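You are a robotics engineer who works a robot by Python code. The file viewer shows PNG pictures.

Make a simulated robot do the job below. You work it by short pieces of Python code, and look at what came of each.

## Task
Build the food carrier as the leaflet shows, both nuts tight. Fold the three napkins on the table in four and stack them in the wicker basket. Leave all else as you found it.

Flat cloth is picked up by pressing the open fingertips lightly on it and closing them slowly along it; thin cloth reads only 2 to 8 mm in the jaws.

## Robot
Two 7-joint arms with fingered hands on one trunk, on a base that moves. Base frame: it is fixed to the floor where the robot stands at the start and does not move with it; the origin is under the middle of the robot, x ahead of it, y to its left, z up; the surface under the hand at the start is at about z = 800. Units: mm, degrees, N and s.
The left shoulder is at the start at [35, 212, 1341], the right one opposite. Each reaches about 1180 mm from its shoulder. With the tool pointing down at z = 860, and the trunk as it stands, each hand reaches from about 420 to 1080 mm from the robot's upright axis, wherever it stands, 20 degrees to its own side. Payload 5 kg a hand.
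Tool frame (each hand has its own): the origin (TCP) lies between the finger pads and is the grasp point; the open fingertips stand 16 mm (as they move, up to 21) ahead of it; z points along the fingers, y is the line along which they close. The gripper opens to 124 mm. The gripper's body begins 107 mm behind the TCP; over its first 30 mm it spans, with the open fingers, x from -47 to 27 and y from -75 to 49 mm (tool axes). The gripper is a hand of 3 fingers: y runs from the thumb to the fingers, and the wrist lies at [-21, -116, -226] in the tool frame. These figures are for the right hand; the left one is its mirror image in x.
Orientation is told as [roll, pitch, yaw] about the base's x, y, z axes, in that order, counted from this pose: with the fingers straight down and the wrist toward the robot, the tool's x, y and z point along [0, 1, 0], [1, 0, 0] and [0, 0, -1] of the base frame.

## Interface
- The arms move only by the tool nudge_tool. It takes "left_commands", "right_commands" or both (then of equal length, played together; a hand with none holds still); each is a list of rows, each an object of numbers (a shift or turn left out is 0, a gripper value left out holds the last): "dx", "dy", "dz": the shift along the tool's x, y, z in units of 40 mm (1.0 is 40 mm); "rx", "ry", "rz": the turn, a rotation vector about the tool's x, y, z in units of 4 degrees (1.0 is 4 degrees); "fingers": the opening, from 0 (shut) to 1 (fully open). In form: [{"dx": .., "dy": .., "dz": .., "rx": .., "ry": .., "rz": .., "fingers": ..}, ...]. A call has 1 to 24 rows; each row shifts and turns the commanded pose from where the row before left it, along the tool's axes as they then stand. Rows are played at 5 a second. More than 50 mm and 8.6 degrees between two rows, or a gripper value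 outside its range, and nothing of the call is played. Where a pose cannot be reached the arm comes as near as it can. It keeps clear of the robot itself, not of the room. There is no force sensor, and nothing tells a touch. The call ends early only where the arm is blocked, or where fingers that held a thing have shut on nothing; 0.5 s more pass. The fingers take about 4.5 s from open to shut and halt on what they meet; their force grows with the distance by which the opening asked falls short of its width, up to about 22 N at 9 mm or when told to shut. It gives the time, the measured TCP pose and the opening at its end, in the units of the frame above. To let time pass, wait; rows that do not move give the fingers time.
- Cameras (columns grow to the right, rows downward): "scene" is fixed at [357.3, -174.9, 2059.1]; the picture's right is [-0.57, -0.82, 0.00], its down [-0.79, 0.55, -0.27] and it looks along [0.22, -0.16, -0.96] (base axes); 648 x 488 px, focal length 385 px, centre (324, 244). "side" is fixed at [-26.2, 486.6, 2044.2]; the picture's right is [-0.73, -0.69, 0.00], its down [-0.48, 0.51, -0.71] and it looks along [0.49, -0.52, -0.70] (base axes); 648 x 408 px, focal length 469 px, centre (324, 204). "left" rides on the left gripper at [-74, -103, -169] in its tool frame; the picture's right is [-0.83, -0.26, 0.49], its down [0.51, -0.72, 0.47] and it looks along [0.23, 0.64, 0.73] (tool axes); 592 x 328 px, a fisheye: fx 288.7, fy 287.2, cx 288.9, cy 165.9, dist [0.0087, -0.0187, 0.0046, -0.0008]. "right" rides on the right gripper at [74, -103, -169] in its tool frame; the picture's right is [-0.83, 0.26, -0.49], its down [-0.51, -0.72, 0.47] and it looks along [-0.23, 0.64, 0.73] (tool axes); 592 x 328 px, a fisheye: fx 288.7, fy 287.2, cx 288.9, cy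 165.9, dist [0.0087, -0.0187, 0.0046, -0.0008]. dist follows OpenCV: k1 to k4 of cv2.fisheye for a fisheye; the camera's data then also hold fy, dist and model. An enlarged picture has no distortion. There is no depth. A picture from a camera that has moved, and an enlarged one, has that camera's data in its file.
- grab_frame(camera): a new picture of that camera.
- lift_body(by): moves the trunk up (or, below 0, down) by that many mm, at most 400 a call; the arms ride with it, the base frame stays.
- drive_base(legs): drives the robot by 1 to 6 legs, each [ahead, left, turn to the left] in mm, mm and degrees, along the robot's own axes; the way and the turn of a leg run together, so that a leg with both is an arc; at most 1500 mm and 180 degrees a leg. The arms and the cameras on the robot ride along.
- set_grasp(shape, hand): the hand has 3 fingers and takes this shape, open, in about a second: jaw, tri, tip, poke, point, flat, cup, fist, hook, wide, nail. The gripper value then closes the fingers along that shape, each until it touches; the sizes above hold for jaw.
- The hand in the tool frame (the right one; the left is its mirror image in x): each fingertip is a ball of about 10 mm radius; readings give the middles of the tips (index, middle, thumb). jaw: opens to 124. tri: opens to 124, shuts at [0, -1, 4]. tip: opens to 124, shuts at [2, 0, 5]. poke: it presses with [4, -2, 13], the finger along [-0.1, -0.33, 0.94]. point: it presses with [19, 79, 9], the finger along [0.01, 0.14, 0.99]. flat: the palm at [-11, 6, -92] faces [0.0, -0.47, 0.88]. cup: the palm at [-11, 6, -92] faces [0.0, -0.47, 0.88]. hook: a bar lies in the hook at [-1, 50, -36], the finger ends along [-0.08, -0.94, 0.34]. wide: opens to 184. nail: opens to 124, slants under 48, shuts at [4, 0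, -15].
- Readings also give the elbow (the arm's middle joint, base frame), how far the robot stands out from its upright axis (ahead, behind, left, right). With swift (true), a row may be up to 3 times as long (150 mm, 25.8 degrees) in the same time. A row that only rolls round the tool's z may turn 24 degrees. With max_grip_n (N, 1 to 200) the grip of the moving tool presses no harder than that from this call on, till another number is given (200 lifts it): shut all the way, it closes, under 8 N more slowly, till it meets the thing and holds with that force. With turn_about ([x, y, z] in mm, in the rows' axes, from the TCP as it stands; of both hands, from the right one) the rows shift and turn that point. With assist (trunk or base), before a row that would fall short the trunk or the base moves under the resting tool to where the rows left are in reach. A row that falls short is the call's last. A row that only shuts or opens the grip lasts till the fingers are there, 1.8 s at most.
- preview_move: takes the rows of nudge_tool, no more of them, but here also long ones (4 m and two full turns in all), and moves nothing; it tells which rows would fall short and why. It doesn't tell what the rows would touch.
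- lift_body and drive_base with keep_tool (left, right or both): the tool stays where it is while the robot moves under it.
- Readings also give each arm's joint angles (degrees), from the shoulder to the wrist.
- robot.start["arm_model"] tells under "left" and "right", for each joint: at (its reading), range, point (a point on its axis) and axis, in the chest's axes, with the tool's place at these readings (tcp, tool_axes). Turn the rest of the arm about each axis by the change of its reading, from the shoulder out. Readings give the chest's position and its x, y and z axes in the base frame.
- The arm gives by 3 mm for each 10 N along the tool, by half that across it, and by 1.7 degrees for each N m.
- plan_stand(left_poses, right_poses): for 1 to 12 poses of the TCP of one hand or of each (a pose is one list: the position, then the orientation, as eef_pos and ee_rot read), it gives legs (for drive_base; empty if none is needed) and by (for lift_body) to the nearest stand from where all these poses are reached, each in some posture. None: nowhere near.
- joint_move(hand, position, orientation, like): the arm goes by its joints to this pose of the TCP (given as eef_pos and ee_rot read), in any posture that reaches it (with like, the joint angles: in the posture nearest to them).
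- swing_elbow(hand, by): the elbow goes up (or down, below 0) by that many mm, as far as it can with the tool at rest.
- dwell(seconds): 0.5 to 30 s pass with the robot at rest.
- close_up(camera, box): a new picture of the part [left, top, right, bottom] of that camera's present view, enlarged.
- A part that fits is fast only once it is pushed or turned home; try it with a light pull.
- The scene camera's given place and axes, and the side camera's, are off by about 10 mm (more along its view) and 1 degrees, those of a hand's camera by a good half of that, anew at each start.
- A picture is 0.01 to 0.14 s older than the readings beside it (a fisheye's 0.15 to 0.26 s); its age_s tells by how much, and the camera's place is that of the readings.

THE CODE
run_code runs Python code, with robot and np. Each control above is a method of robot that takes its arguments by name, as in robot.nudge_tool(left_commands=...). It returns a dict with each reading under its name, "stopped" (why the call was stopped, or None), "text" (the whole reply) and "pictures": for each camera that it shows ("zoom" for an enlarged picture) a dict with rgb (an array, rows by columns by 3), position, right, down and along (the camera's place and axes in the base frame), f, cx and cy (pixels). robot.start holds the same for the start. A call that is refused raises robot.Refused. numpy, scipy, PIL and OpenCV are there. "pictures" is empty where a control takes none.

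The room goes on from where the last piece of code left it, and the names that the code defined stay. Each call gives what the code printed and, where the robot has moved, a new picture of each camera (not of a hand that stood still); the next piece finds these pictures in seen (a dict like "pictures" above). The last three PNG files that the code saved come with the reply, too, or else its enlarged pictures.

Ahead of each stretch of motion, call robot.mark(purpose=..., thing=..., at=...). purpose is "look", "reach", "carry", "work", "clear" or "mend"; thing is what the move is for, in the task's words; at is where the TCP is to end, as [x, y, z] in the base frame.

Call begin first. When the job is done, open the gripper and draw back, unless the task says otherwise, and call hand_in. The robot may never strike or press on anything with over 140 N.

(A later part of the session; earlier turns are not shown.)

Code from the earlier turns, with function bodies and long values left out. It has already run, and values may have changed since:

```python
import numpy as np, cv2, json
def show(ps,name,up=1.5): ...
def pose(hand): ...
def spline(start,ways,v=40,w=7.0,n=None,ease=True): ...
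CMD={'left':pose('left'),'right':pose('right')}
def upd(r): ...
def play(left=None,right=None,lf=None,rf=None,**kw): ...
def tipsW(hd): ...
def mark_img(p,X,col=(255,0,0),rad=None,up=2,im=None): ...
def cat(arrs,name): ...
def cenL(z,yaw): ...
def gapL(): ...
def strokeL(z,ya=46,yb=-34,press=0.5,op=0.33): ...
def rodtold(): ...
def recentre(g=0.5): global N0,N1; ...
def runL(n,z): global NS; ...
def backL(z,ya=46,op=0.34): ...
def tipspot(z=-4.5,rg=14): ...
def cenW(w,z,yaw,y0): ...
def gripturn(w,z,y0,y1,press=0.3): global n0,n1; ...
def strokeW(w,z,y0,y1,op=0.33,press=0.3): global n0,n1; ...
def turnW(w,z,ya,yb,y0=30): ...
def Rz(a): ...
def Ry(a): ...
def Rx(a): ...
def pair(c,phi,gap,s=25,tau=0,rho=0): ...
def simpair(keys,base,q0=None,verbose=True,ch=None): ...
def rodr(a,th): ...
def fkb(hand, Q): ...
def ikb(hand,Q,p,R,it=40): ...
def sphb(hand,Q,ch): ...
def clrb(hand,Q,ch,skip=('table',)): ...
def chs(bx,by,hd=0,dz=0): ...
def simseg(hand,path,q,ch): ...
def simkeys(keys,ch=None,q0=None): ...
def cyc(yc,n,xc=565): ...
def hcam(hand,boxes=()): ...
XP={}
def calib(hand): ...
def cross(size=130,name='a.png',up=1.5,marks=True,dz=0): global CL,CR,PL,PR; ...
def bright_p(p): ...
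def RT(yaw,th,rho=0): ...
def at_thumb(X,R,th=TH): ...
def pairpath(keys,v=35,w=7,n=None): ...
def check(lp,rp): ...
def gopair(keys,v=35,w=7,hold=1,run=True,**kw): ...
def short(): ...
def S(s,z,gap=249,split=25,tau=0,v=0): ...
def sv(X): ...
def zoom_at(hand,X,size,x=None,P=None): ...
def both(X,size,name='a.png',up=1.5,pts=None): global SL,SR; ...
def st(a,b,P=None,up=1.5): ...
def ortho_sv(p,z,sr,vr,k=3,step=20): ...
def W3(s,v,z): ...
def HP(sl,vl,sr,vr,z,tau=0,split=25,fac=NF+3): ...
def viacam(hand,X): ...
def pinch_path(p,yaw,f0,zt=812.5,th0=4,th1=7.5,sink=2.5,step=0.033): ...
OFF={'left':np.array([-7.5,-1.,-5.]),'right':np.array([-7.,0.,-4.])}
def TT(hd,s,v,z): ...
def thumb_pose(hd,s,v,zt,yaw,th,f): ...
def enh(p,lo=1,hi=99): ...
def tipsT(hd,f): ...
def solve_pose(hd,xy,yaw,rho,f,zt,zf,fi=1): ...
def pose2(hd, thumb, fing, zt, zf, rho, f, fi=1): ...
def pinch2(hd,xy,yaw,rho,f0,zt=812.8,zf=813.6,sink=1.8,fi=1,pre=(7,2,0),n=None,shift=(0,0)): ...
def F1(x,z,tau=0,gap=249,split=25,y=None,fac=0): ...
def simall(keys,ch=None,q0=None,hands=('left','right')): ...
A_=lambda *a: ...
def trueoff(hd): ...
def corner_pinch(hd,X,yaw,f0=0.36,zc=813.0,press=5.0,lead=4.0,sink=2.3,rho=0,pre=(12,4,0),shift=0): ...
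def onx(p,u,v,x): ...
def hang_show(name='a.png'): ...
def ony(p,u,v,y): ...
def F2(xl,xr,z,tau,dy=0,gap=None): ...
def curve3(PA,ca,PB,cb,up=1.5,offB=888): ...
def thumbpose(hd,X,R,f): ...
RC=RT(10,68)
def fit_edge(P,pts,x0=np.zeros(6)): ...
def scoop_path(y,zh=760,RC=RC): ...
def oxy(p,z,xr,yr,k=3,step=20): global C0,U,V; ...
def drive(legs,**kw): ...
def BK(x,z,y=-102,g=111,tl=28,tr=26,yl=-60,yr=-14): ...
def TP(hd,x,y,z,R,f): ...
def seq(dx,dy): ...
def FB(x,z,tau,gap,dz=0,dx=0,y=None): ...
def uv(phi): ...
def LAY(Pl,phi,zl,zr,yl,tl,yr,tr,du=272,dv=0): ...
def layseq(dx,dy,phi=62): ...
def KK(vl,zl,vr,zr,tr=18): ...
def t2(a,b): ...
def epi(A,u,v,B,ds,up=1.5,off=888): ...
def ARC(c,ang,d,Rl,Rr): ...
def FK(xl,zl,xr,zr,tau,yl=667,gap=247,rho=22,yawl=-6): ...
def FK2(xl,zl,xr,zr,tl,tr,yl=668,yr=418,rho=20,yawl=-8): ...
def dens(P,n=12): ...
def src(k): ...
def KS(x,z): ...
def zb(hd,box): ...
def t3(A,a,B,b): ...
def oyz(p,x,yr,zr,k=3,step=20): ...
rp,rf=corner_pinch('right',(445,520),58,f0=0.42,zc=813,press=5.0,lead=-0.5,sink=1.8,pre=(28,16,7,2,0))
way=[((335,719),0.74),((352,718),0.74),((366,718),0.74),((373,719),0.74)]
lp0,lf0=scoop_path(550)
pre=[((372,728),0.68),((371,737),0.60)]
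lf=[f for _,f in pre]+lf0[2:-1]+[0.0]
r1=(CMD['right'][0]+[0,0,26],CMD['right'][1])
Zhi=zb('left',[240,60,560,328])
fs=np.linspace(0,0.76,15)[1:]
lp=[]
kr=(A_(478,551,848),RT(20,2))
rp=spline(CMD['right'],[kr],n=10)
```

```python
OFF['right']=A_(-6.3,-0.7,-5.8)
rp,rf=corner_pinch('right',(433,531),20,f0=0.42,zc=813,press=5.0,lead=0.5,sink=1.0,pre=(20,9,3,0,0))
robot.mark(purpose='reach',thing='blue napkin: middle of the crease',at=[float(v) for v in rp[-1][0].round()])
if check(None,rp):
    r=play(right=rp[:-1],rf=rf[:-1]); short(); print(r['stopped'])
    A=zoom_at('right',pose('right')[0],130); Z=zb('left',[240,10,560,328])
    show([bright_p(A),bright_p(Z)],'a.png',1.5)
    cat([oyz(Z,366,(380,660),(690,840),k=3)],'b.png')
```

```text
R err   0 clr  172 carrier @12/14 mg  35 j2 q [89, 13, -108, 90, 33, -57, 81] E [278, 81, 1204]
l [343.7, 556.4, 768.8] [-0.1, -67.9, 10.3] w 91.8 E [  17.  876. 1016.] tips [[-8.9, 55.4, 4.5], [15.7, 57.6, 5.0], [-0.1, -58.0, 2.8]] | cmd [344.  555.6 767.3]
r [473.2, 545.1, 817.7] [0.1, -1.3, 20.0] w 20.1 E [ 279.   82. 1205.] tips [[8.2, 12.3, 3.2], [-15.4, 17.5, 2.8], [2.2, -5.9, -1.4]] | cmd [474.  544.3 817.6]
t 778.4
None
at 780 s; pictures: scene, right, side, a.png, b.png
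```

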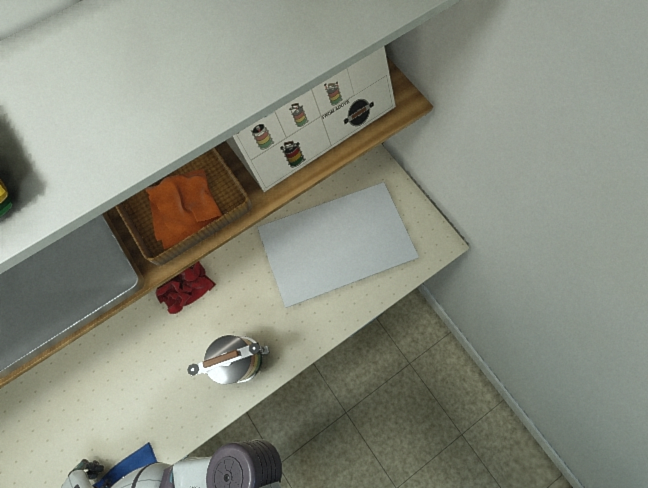

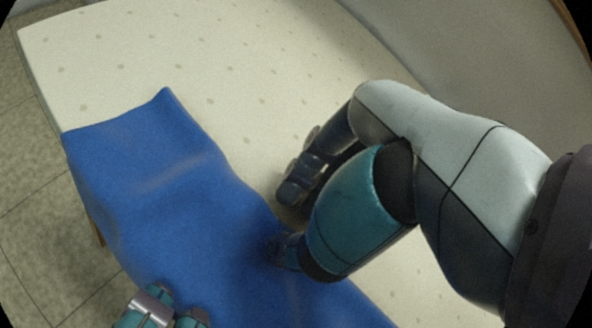

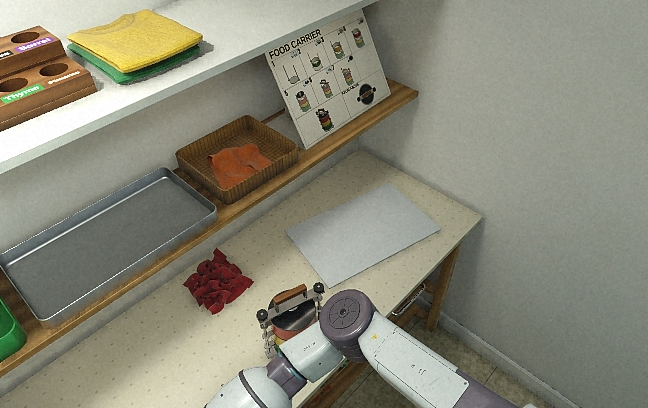

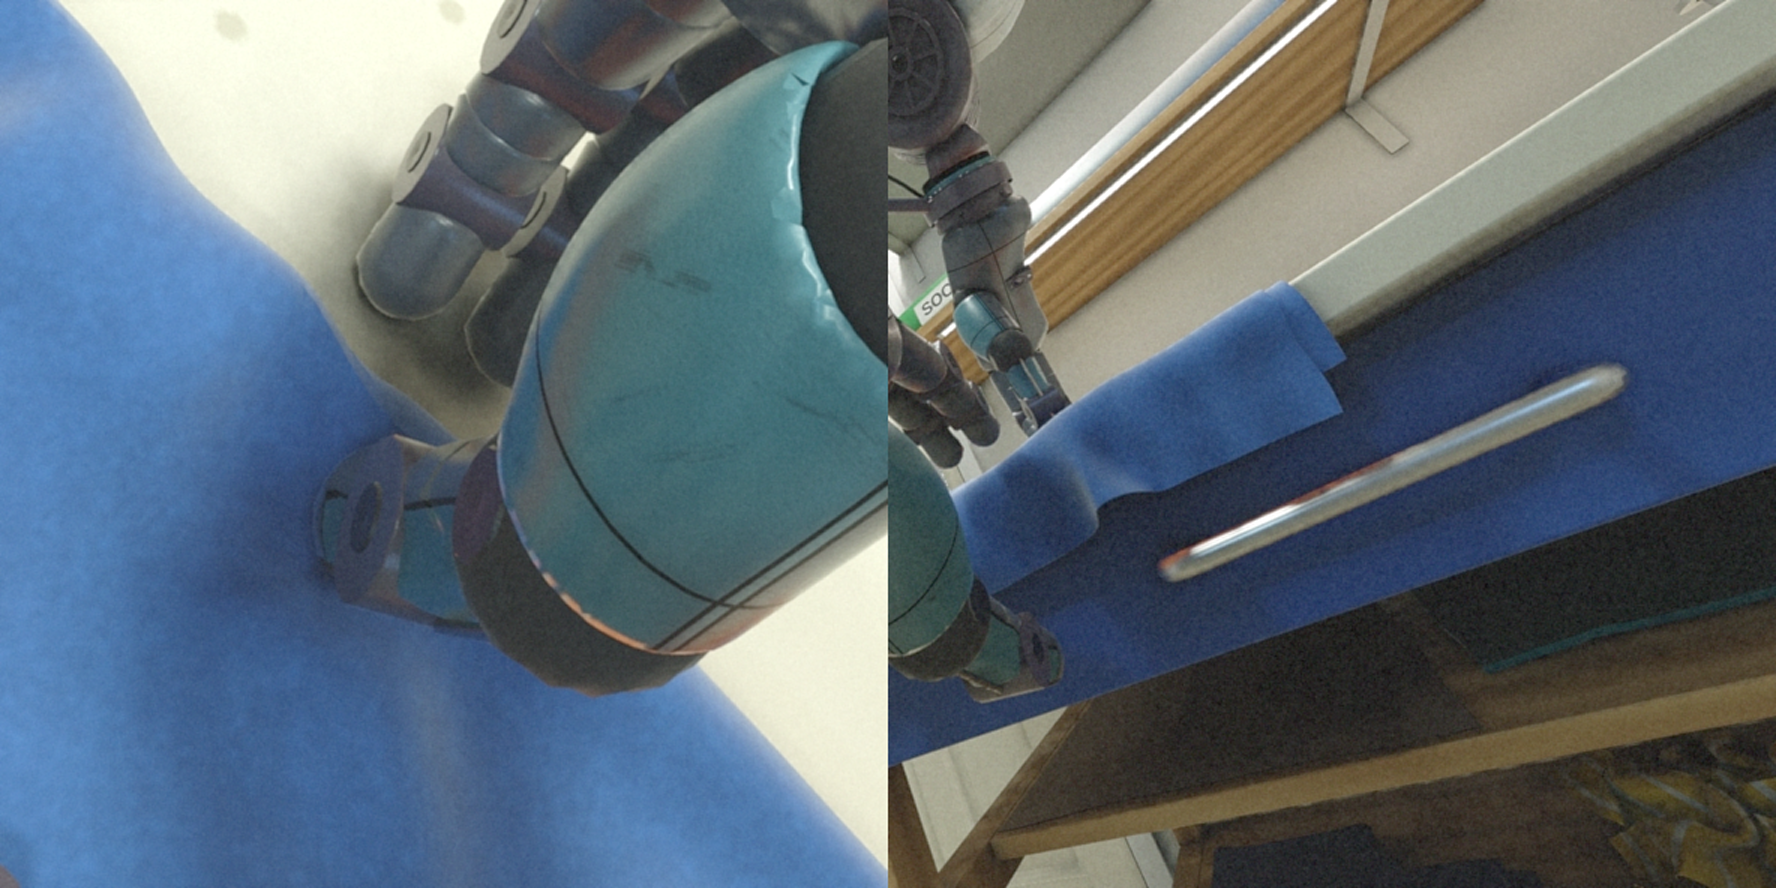

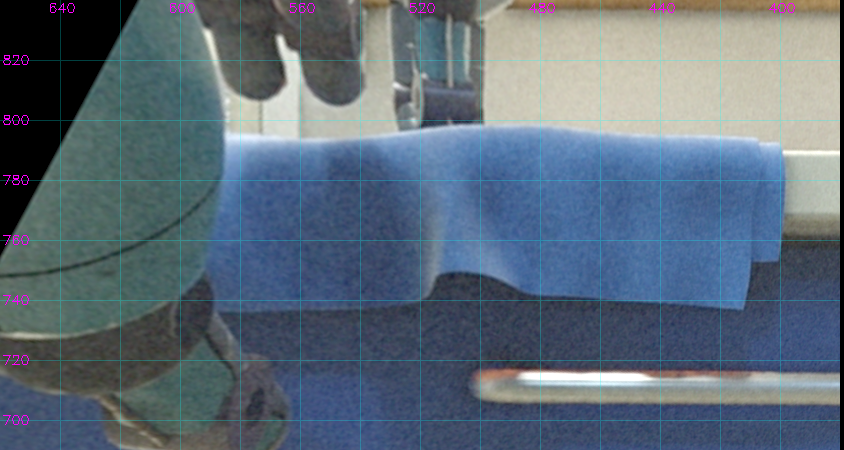

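```python
PR=calib('right'); print(trueoff('right'),tipsW('right')+OFF['right'])
B=zoom_at('right',[465,555,805],170,XP['right'])
cat([oxy(B,804,(400,520),(470,640),k=5)],'a.png')
```

```text
right pnp [-8.6 -1.   0.3 -0.9  0.7  0.4] 30 0.62
[-7.09 -0.52 -6.47] [[475.72 556.34 808.99]
 [488.67 535.94 809.47]
 [460.58 544.44 813.17]]
at 780 s; pictures: a.png
```

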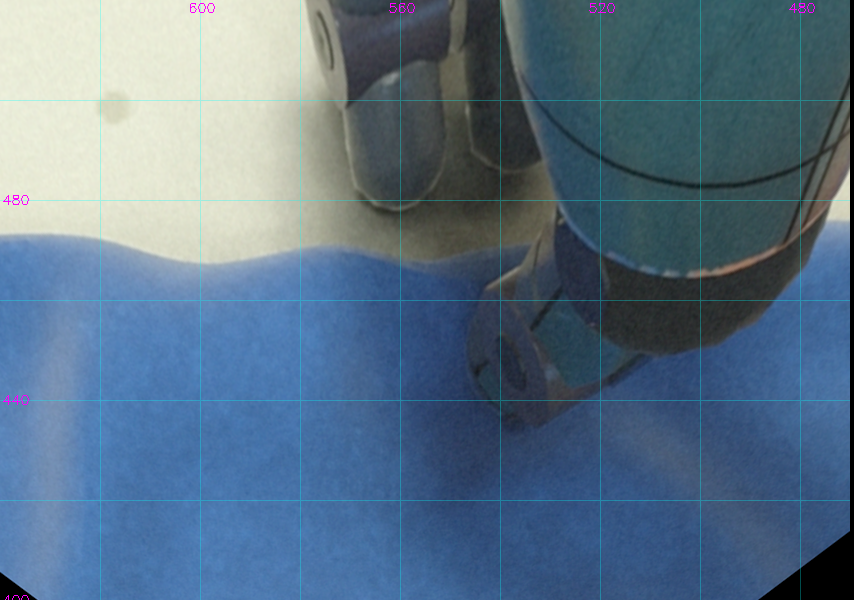

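```python
g=robot.grab_frame(camera='right'); print({k:v for k,v in g.items() if k not in('pictures','text')})
print(g['text'][:600])
```

```text
{'stopped': None, 'taken': ''}
taken
at 780 s; pictures: none, as the robot has not moved
```

```python
OFF['right']=A_(-6.8,-0.6,-6.0)
p0,R0_=CMD['right']; d=A_(np.cos(np.radians(20)),np.sin(np.radians(20)),0)
b1=(p0-d*22,R0_); back=spline(CMD['right'],[b1],n=4,ease=False)
rp,rf=corner_pinch('right',(407,526),20,f0=0.33,zc=813,press=5.0,lead=0.0,sink=1.0,pre=(13,13,12,5,1,0),shift=10)
rp=back+[(b1[0]+[0,0,9],R0_)]+rp; rf=[None]*5+[0.33]+rf[1:]
robot.mark(purpose='mend',thing='blue napkin: middle of the crease',at=[float(v) for v in rp[-1][0].round()])
if check(None,rp):
    r=play(right=rp[:-1]+[rp[-1]],rf=rf[:-1]); short(); print(r['stopped'])
    A=zoom_at('right',pose('right')[0],130); Z=zb('left',[240,10,560,328])
    show([bright_p(A),bright_p(Z)],'a.png',1.5)
    cat([oyz(Z,366,(380,660),(690,840),k=3)],'b.png')
```

```text
R err   0 clr  172 carrier @0/17 mg  36 j2 q [90, 14, -108, 93, 32, -59, 83] E [277, 74, 1204]
l [343.9, 556.6, 768.7] [-0.2, -67.9, 10.4] w 91.8 E [  17.  876. 1017.] tips [[-8.9, 55.4, 4.5], [15.7, 57.6, 5.0], [-0.1, -58.0, 2.8]] | cmd [344.  555.6 767.3]
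r [452.0, 541.8, 818.0] [-0.1, -0.6, 20.0] w 16.7 E [ 276.   75. 1202.] tips [[9.1, 11.6, 2.8], [-15.2, 15.5, 3.3], [0.9, -8.0, -0.4]] | cmd [452.7 540.8 817.6]
t 783.5
None
at 786 s; pictures: scene, right, side, a.png, b.png
```

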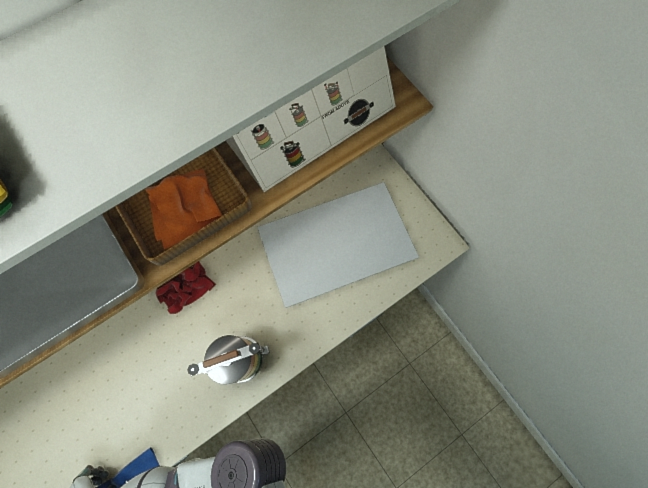

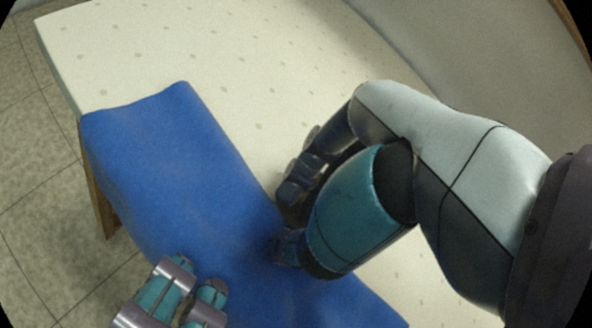

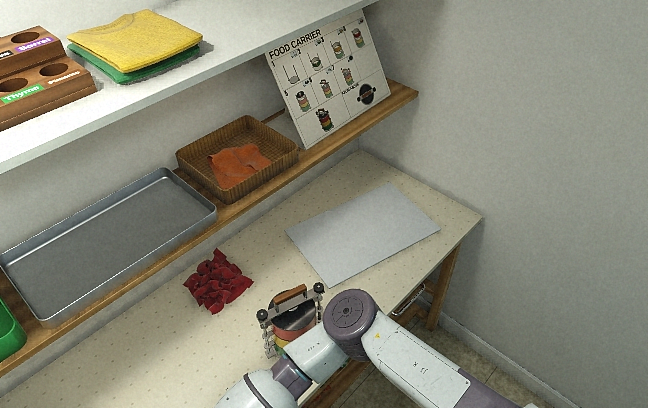

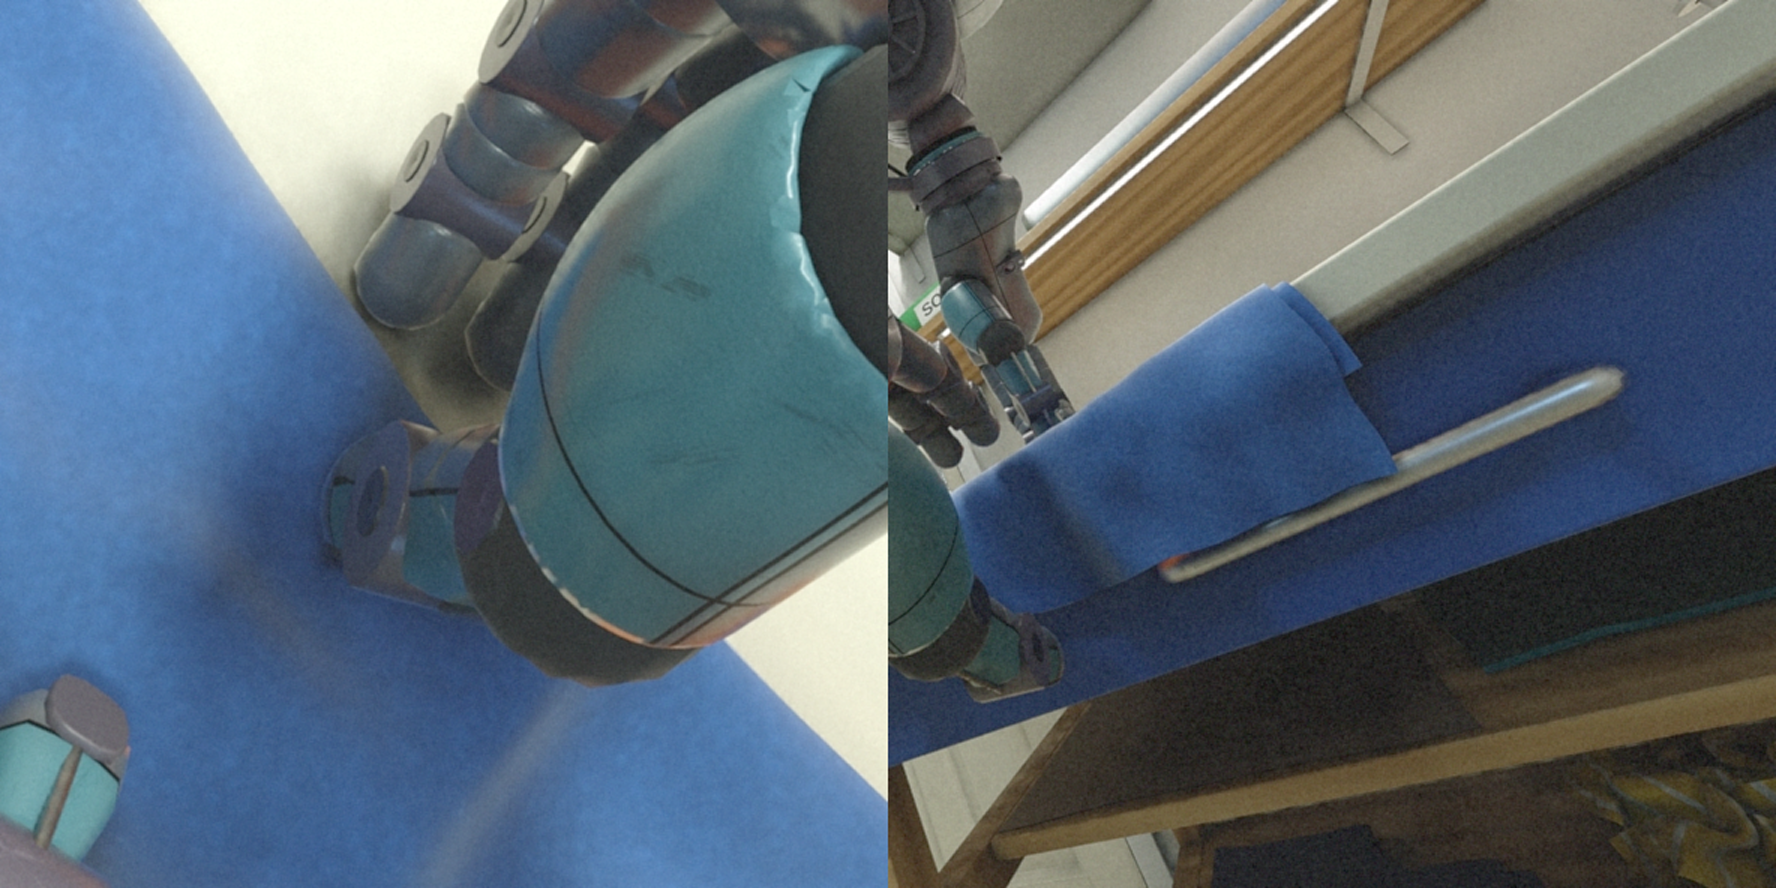

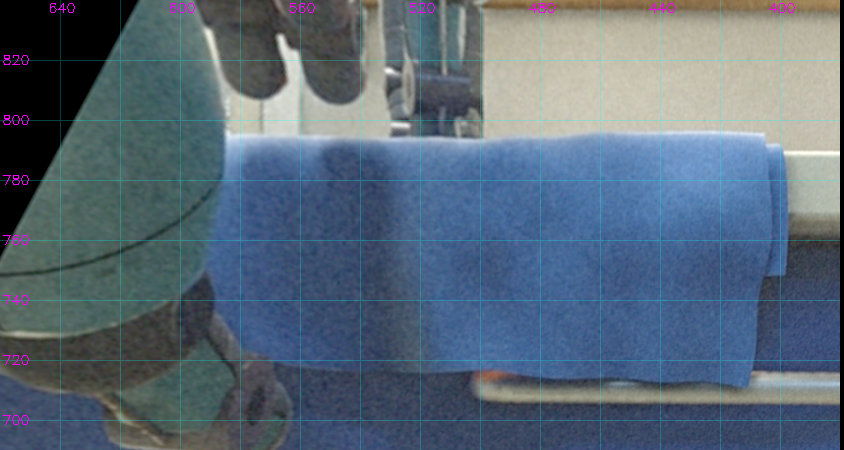

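```python
r=upd(robot.dwell(seconds=0.5)); short()
PR=calib('right'); print(trueoff('right'))
A=zoom_at('right',pose('right')[0],110)
show([mark_img(bright_p(A),tipsW('right'),up=1.5)],'a.png',1)
cat([oxy(PR,804,(350,520),(380,720),k=3)],'b.png')
```

```text
l [343.5, 556.5, 768.5] [-0.2, -67.9, 10.4] w 91.8 E [  17.  875. 1016.] tips [[-8.9, 55.4, 4.5], [15.7, 57.6, 5.0], [-0.1, -58.0, 2.8]] | cmd [344.  555.6 767.3]
r [453.5, 542.0, 820.5] [0.0, -0.7, 20.0] w 21.4 E [ 277.   74. 1204.] tips [[8.5, 21.3, 5.9], [-15.8, 19.9, 4.0], [0.1, -23.4, 3.8]] | cmd [452.7 540.8 817.6]
t 786.7
right pnp [-8.  -1.4  1.2 -0.9  0.8  0.4] 27 0.53
[-6.79 -0.94 -5.84]
at 787 s; pictures: scene, side, a.png, b.png
```

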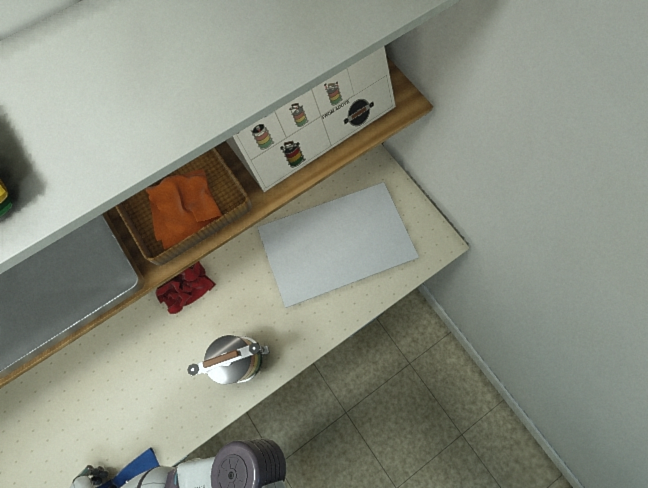

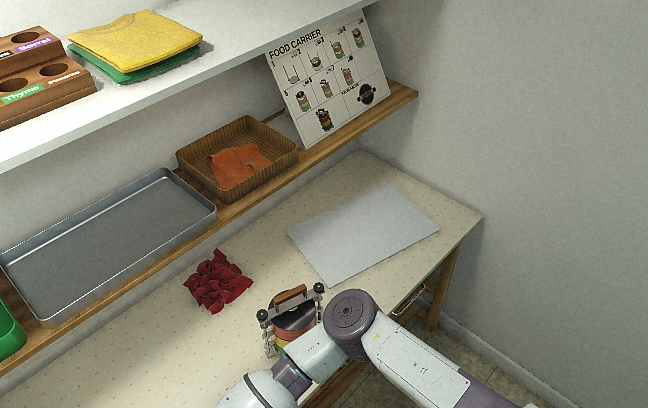

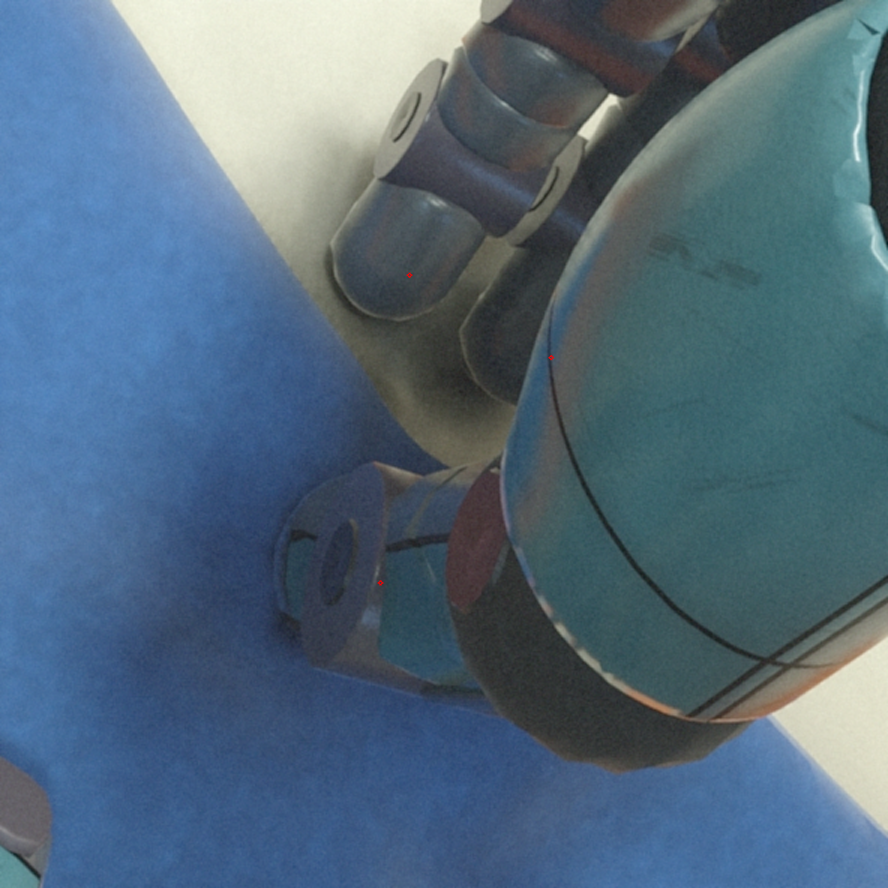

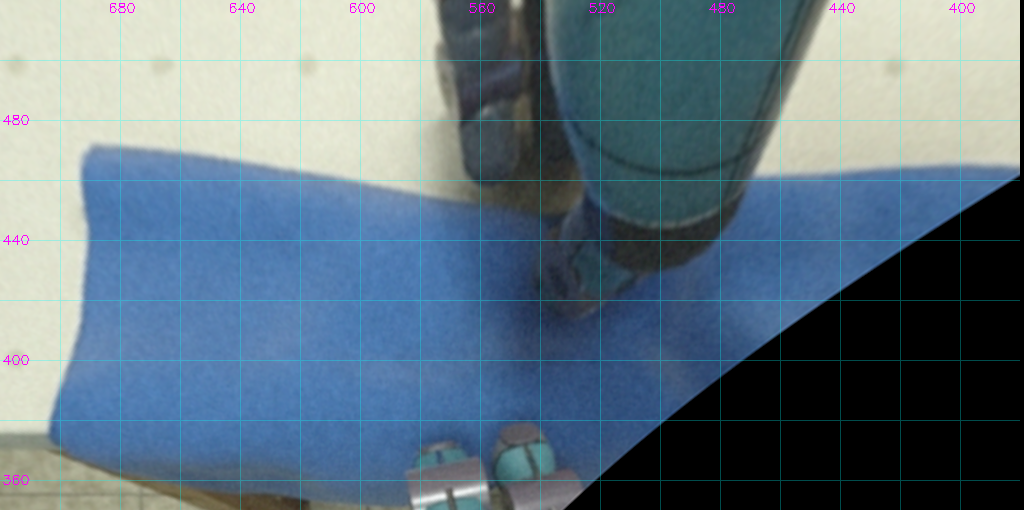

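```python
p0,R0_=CMD['right']
rp,rf=corner_pinch('right',(394,524),20,f0=0.40,zc=813,press=5.0,lead=0.0,sink=1.2,pre=(13,13,13,12,5,1,0),shift=15)
rp=[(p0+[0,0,10],R0_)]+rp; rf=[None,0.40]+rf[1:]
l1=(CMD['left'][0]+[-13,2,-3],CMD['left'][1])
robot.mark(purpose='mend',thing='blue napkin: middle of the crease',at=[float(v) for v in rp[-1][0].round()])
if check([l1],rp):
    r=play(left=spline(CMD['left'],[l1],n=3),right=rp+[rp[-1]]*3,rf=rf); short(); print(r['stopped'])
    A=zoom_at('right',pose('right')[0],130); Z=zb('left',[240,10,560,328])
    show([bright_p(A),bright_p(Z)],'a.png',1.5)
    cat([oyz(Z,366,(380,660),(690,840),k=3)],'b.png')
```

```text
L err   0 clr  435 carrier @0/1 mg  15 j6 q [46, 42, -101, 99, -73, -100, 123] E [12, 877, 1015]
R err   0 clr  174 carrier @14/16 mg  37 j2 q [89, 14, -108, 94, 32, -59, 83] E [276, 74, 1201]
l [330.4, 558.9, 765.5] [-0.1, -67.9, 10.3] w 91.8 E [  11.  878. 1014.] tips [[-8.9, 55.4, 4.5], [15.7, 57.6, 5.0], [-0.1, -58.0, 2.8]] | cmd [331.  557.6 764.3]
r [448.5, 542.2, 818.6] [-0.1, -0.5, 20.0] w 7.5 E [ 277.   74. 1202.] tips [[8.4, 8.7, 3.6], [-15.5, 9.2, 2.5], [1.0, -2.1, -1.0]] | cmd [448.5 541.9 817.4]
t 791.2
None
at 791 s; pictures: scene, right, left, side, a.png, b.png
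```

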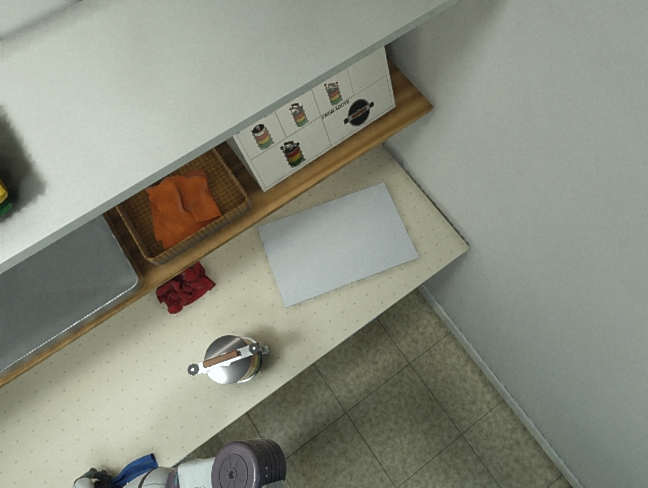

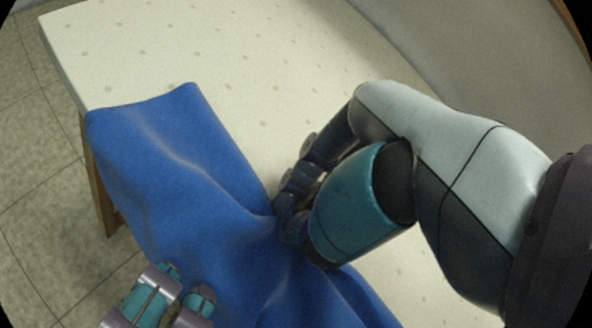

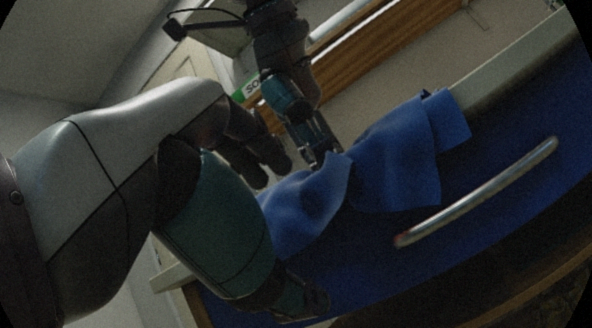

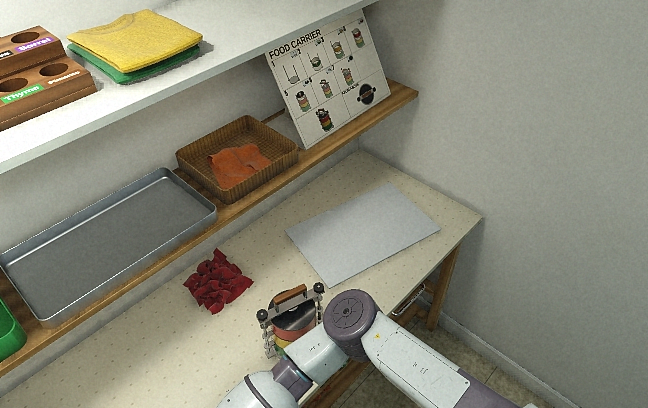

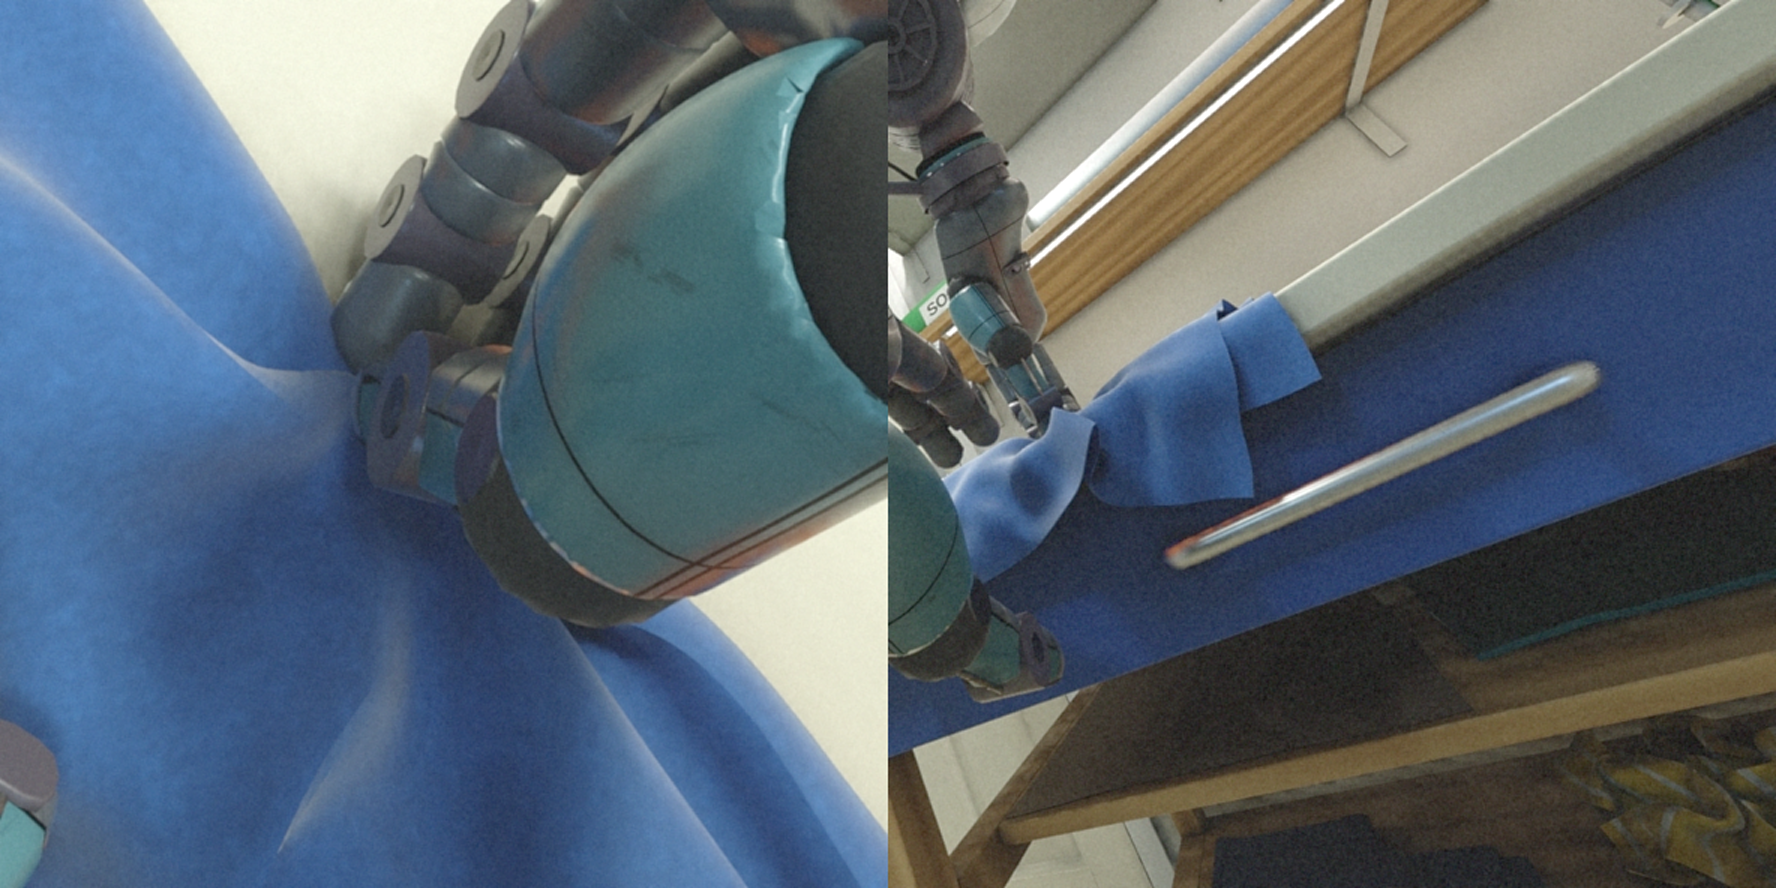

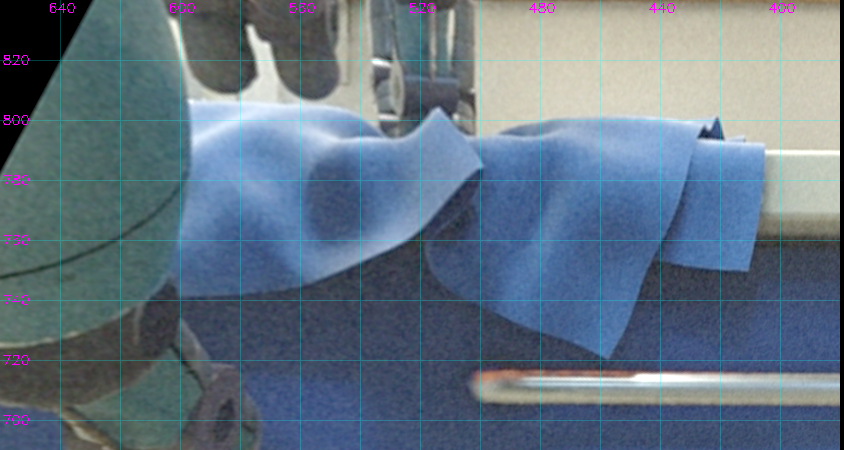

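```python
r1=(CMD['right'][0]+[3,0,26],RT(24,1))
rp=spline(CMD['right'],[r1],v=6)+[r1]*2
robot.mark(purpose='work',thing='blue napkin: second fold',at=[float(v) for v in r1[0].round()])
r=play(right=rp); short(); print(r['stopped'])
A=zoom_at('right',pose('right')[0]+[-20,0,-10],200); Z=zb('left',[240,10,560,328])
show([bright_p(A),bright_p(Z)],'a.png',1.5)
cat([oyz(Z,366,(380,660),(690,840),k=3)],'b.png')
```

```text
l [330.7, 559.0, 765.5] [-0.1, -67.9, 10.3] w 91.8 E [  11.  878. 1015.] tips [[-8.9, 55.4, 4.5], [15.7, 57.6, 5.0], [-0.1, -58.0, 2.8]] | cmd [331.  557.6 764.3]
r [450.3, 543.3, 842.8] [0.0, -1.2, 24.0] w 1.7 E [ 280.   65. 1220.] tips [[8.9, 7.9, 4.2], [-15.5, 6.4, 3.7], [-1.3, -2.3, 0.1]] | cmd [451.5 541.9 843.4]
t 793.4
None
at 796 s; pictures: scene, right, side, a.png, b.png
```

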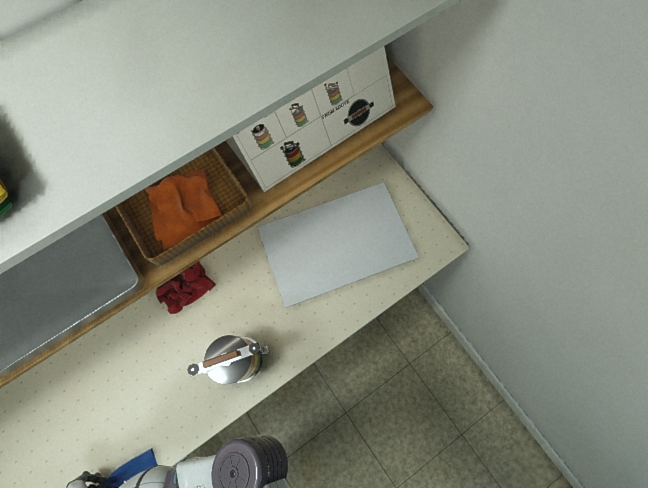

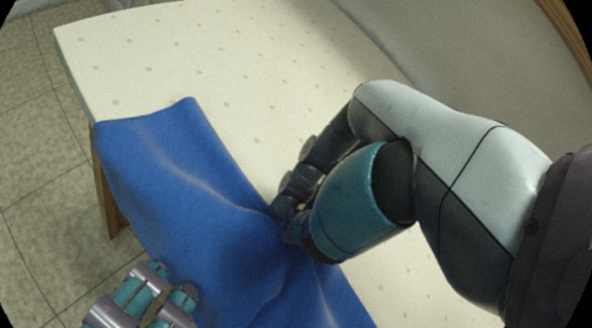

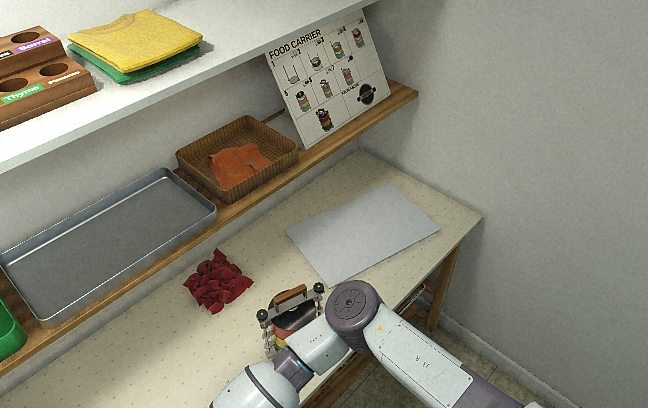

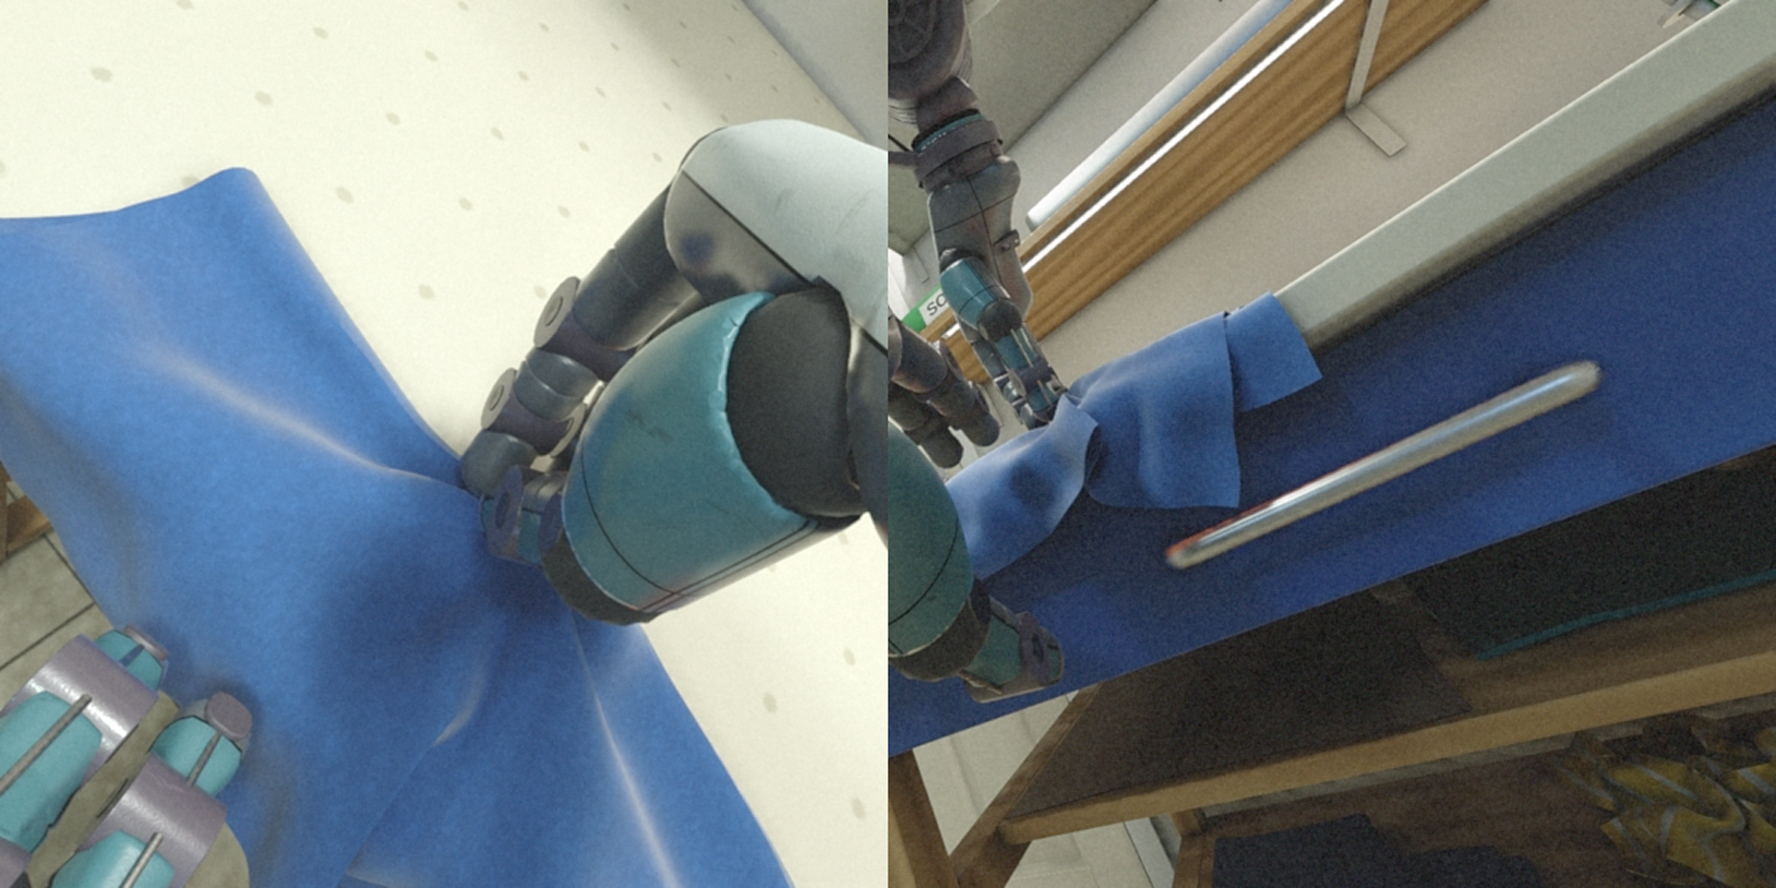

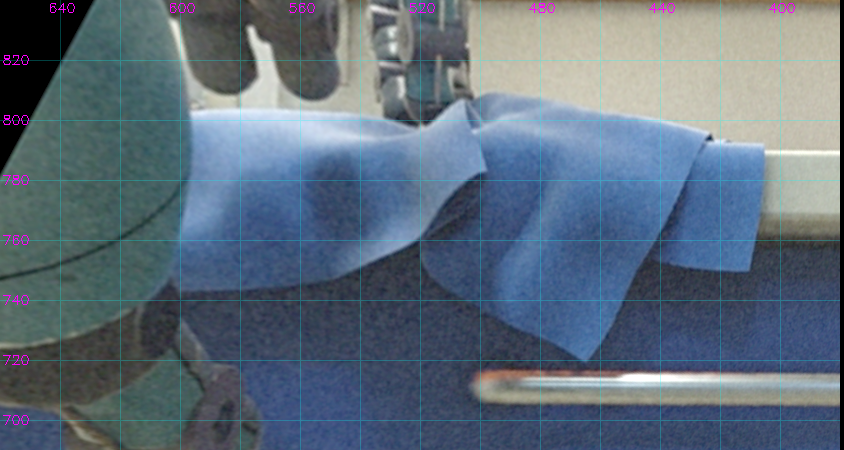

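```python
y=548
way=[((322,724),0.70),((338,730),0.64),((356,734),0.60),((368,735),0.59),((375,736),0.58),((375,742),0.54),((372,748),0.49),((368,755),0.44),((364.5,761),0.39),((362,767),0.35),((360,773),0.31),((358.5,778),0.27),((357,782),0.23),((356.5,785),0.19),((356,787),0.15)]
lp=[thumbpose('left',(x,y,z),RC,f) for (x,z),f in way]; lf=[f for _,f in way]
r1=(A_(453,544,837),RT(56,2)); rp=spline(CMD['right'],[r1],n=6)
robot.mark(purpose='reach',thing='blue napkin: middle of the hems',at=[float(v) for v in lp[-1][0].round()])
LP,LF=lp,lf
lp=[CMD['left']]*1+lp[:11]; lf=[None]+lf[:11]
if check(lp,rp):
    r=play(left=lp,right=rp,lf=lf); short(); print(r['stopped'])
    A=zoom_at('right',[390,552,815],190); B=zoom_at('left',[370,535,790],170)
    show([bright_p(A),bright_p(B)],'a.png',1.5)
```

```text
L err   0 clr  391 carrier @6/12 mg  15 j6 q [49, 43, -99, 101, -71, -97, 120] E [30, 882, 1029]
R err   0 clr  158 carrier @5/6 mg  29 j3 q [99, 15, -118, 91, 52, -28, 46] E [290, 60, 1276]
l [371.1, 553.1, 800.8] [-0.2, -67.9, 10.4] w 40.1 E [  31.  883. 1031.] tips [[-7.6, 29.2, 4.6], [15.7, 28.5, 5.5], [0.5, -32.3, 4.1]] | cmd [371.7 551.8 799.6]
r [452.0, 544.5, 836.4] [0.0, -1.7, 55.8] w 1.4 E [ 291.   62. 1277.] tips [[9.1, 7.4, 2.9], [-15.1, 7.5, 4.4], [-3.1, -2.0, -0.3]] | cmd [453. 544. 837.]
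t 800.5
None
at 801 s; pictures: scene, right, left, side, a.png
```

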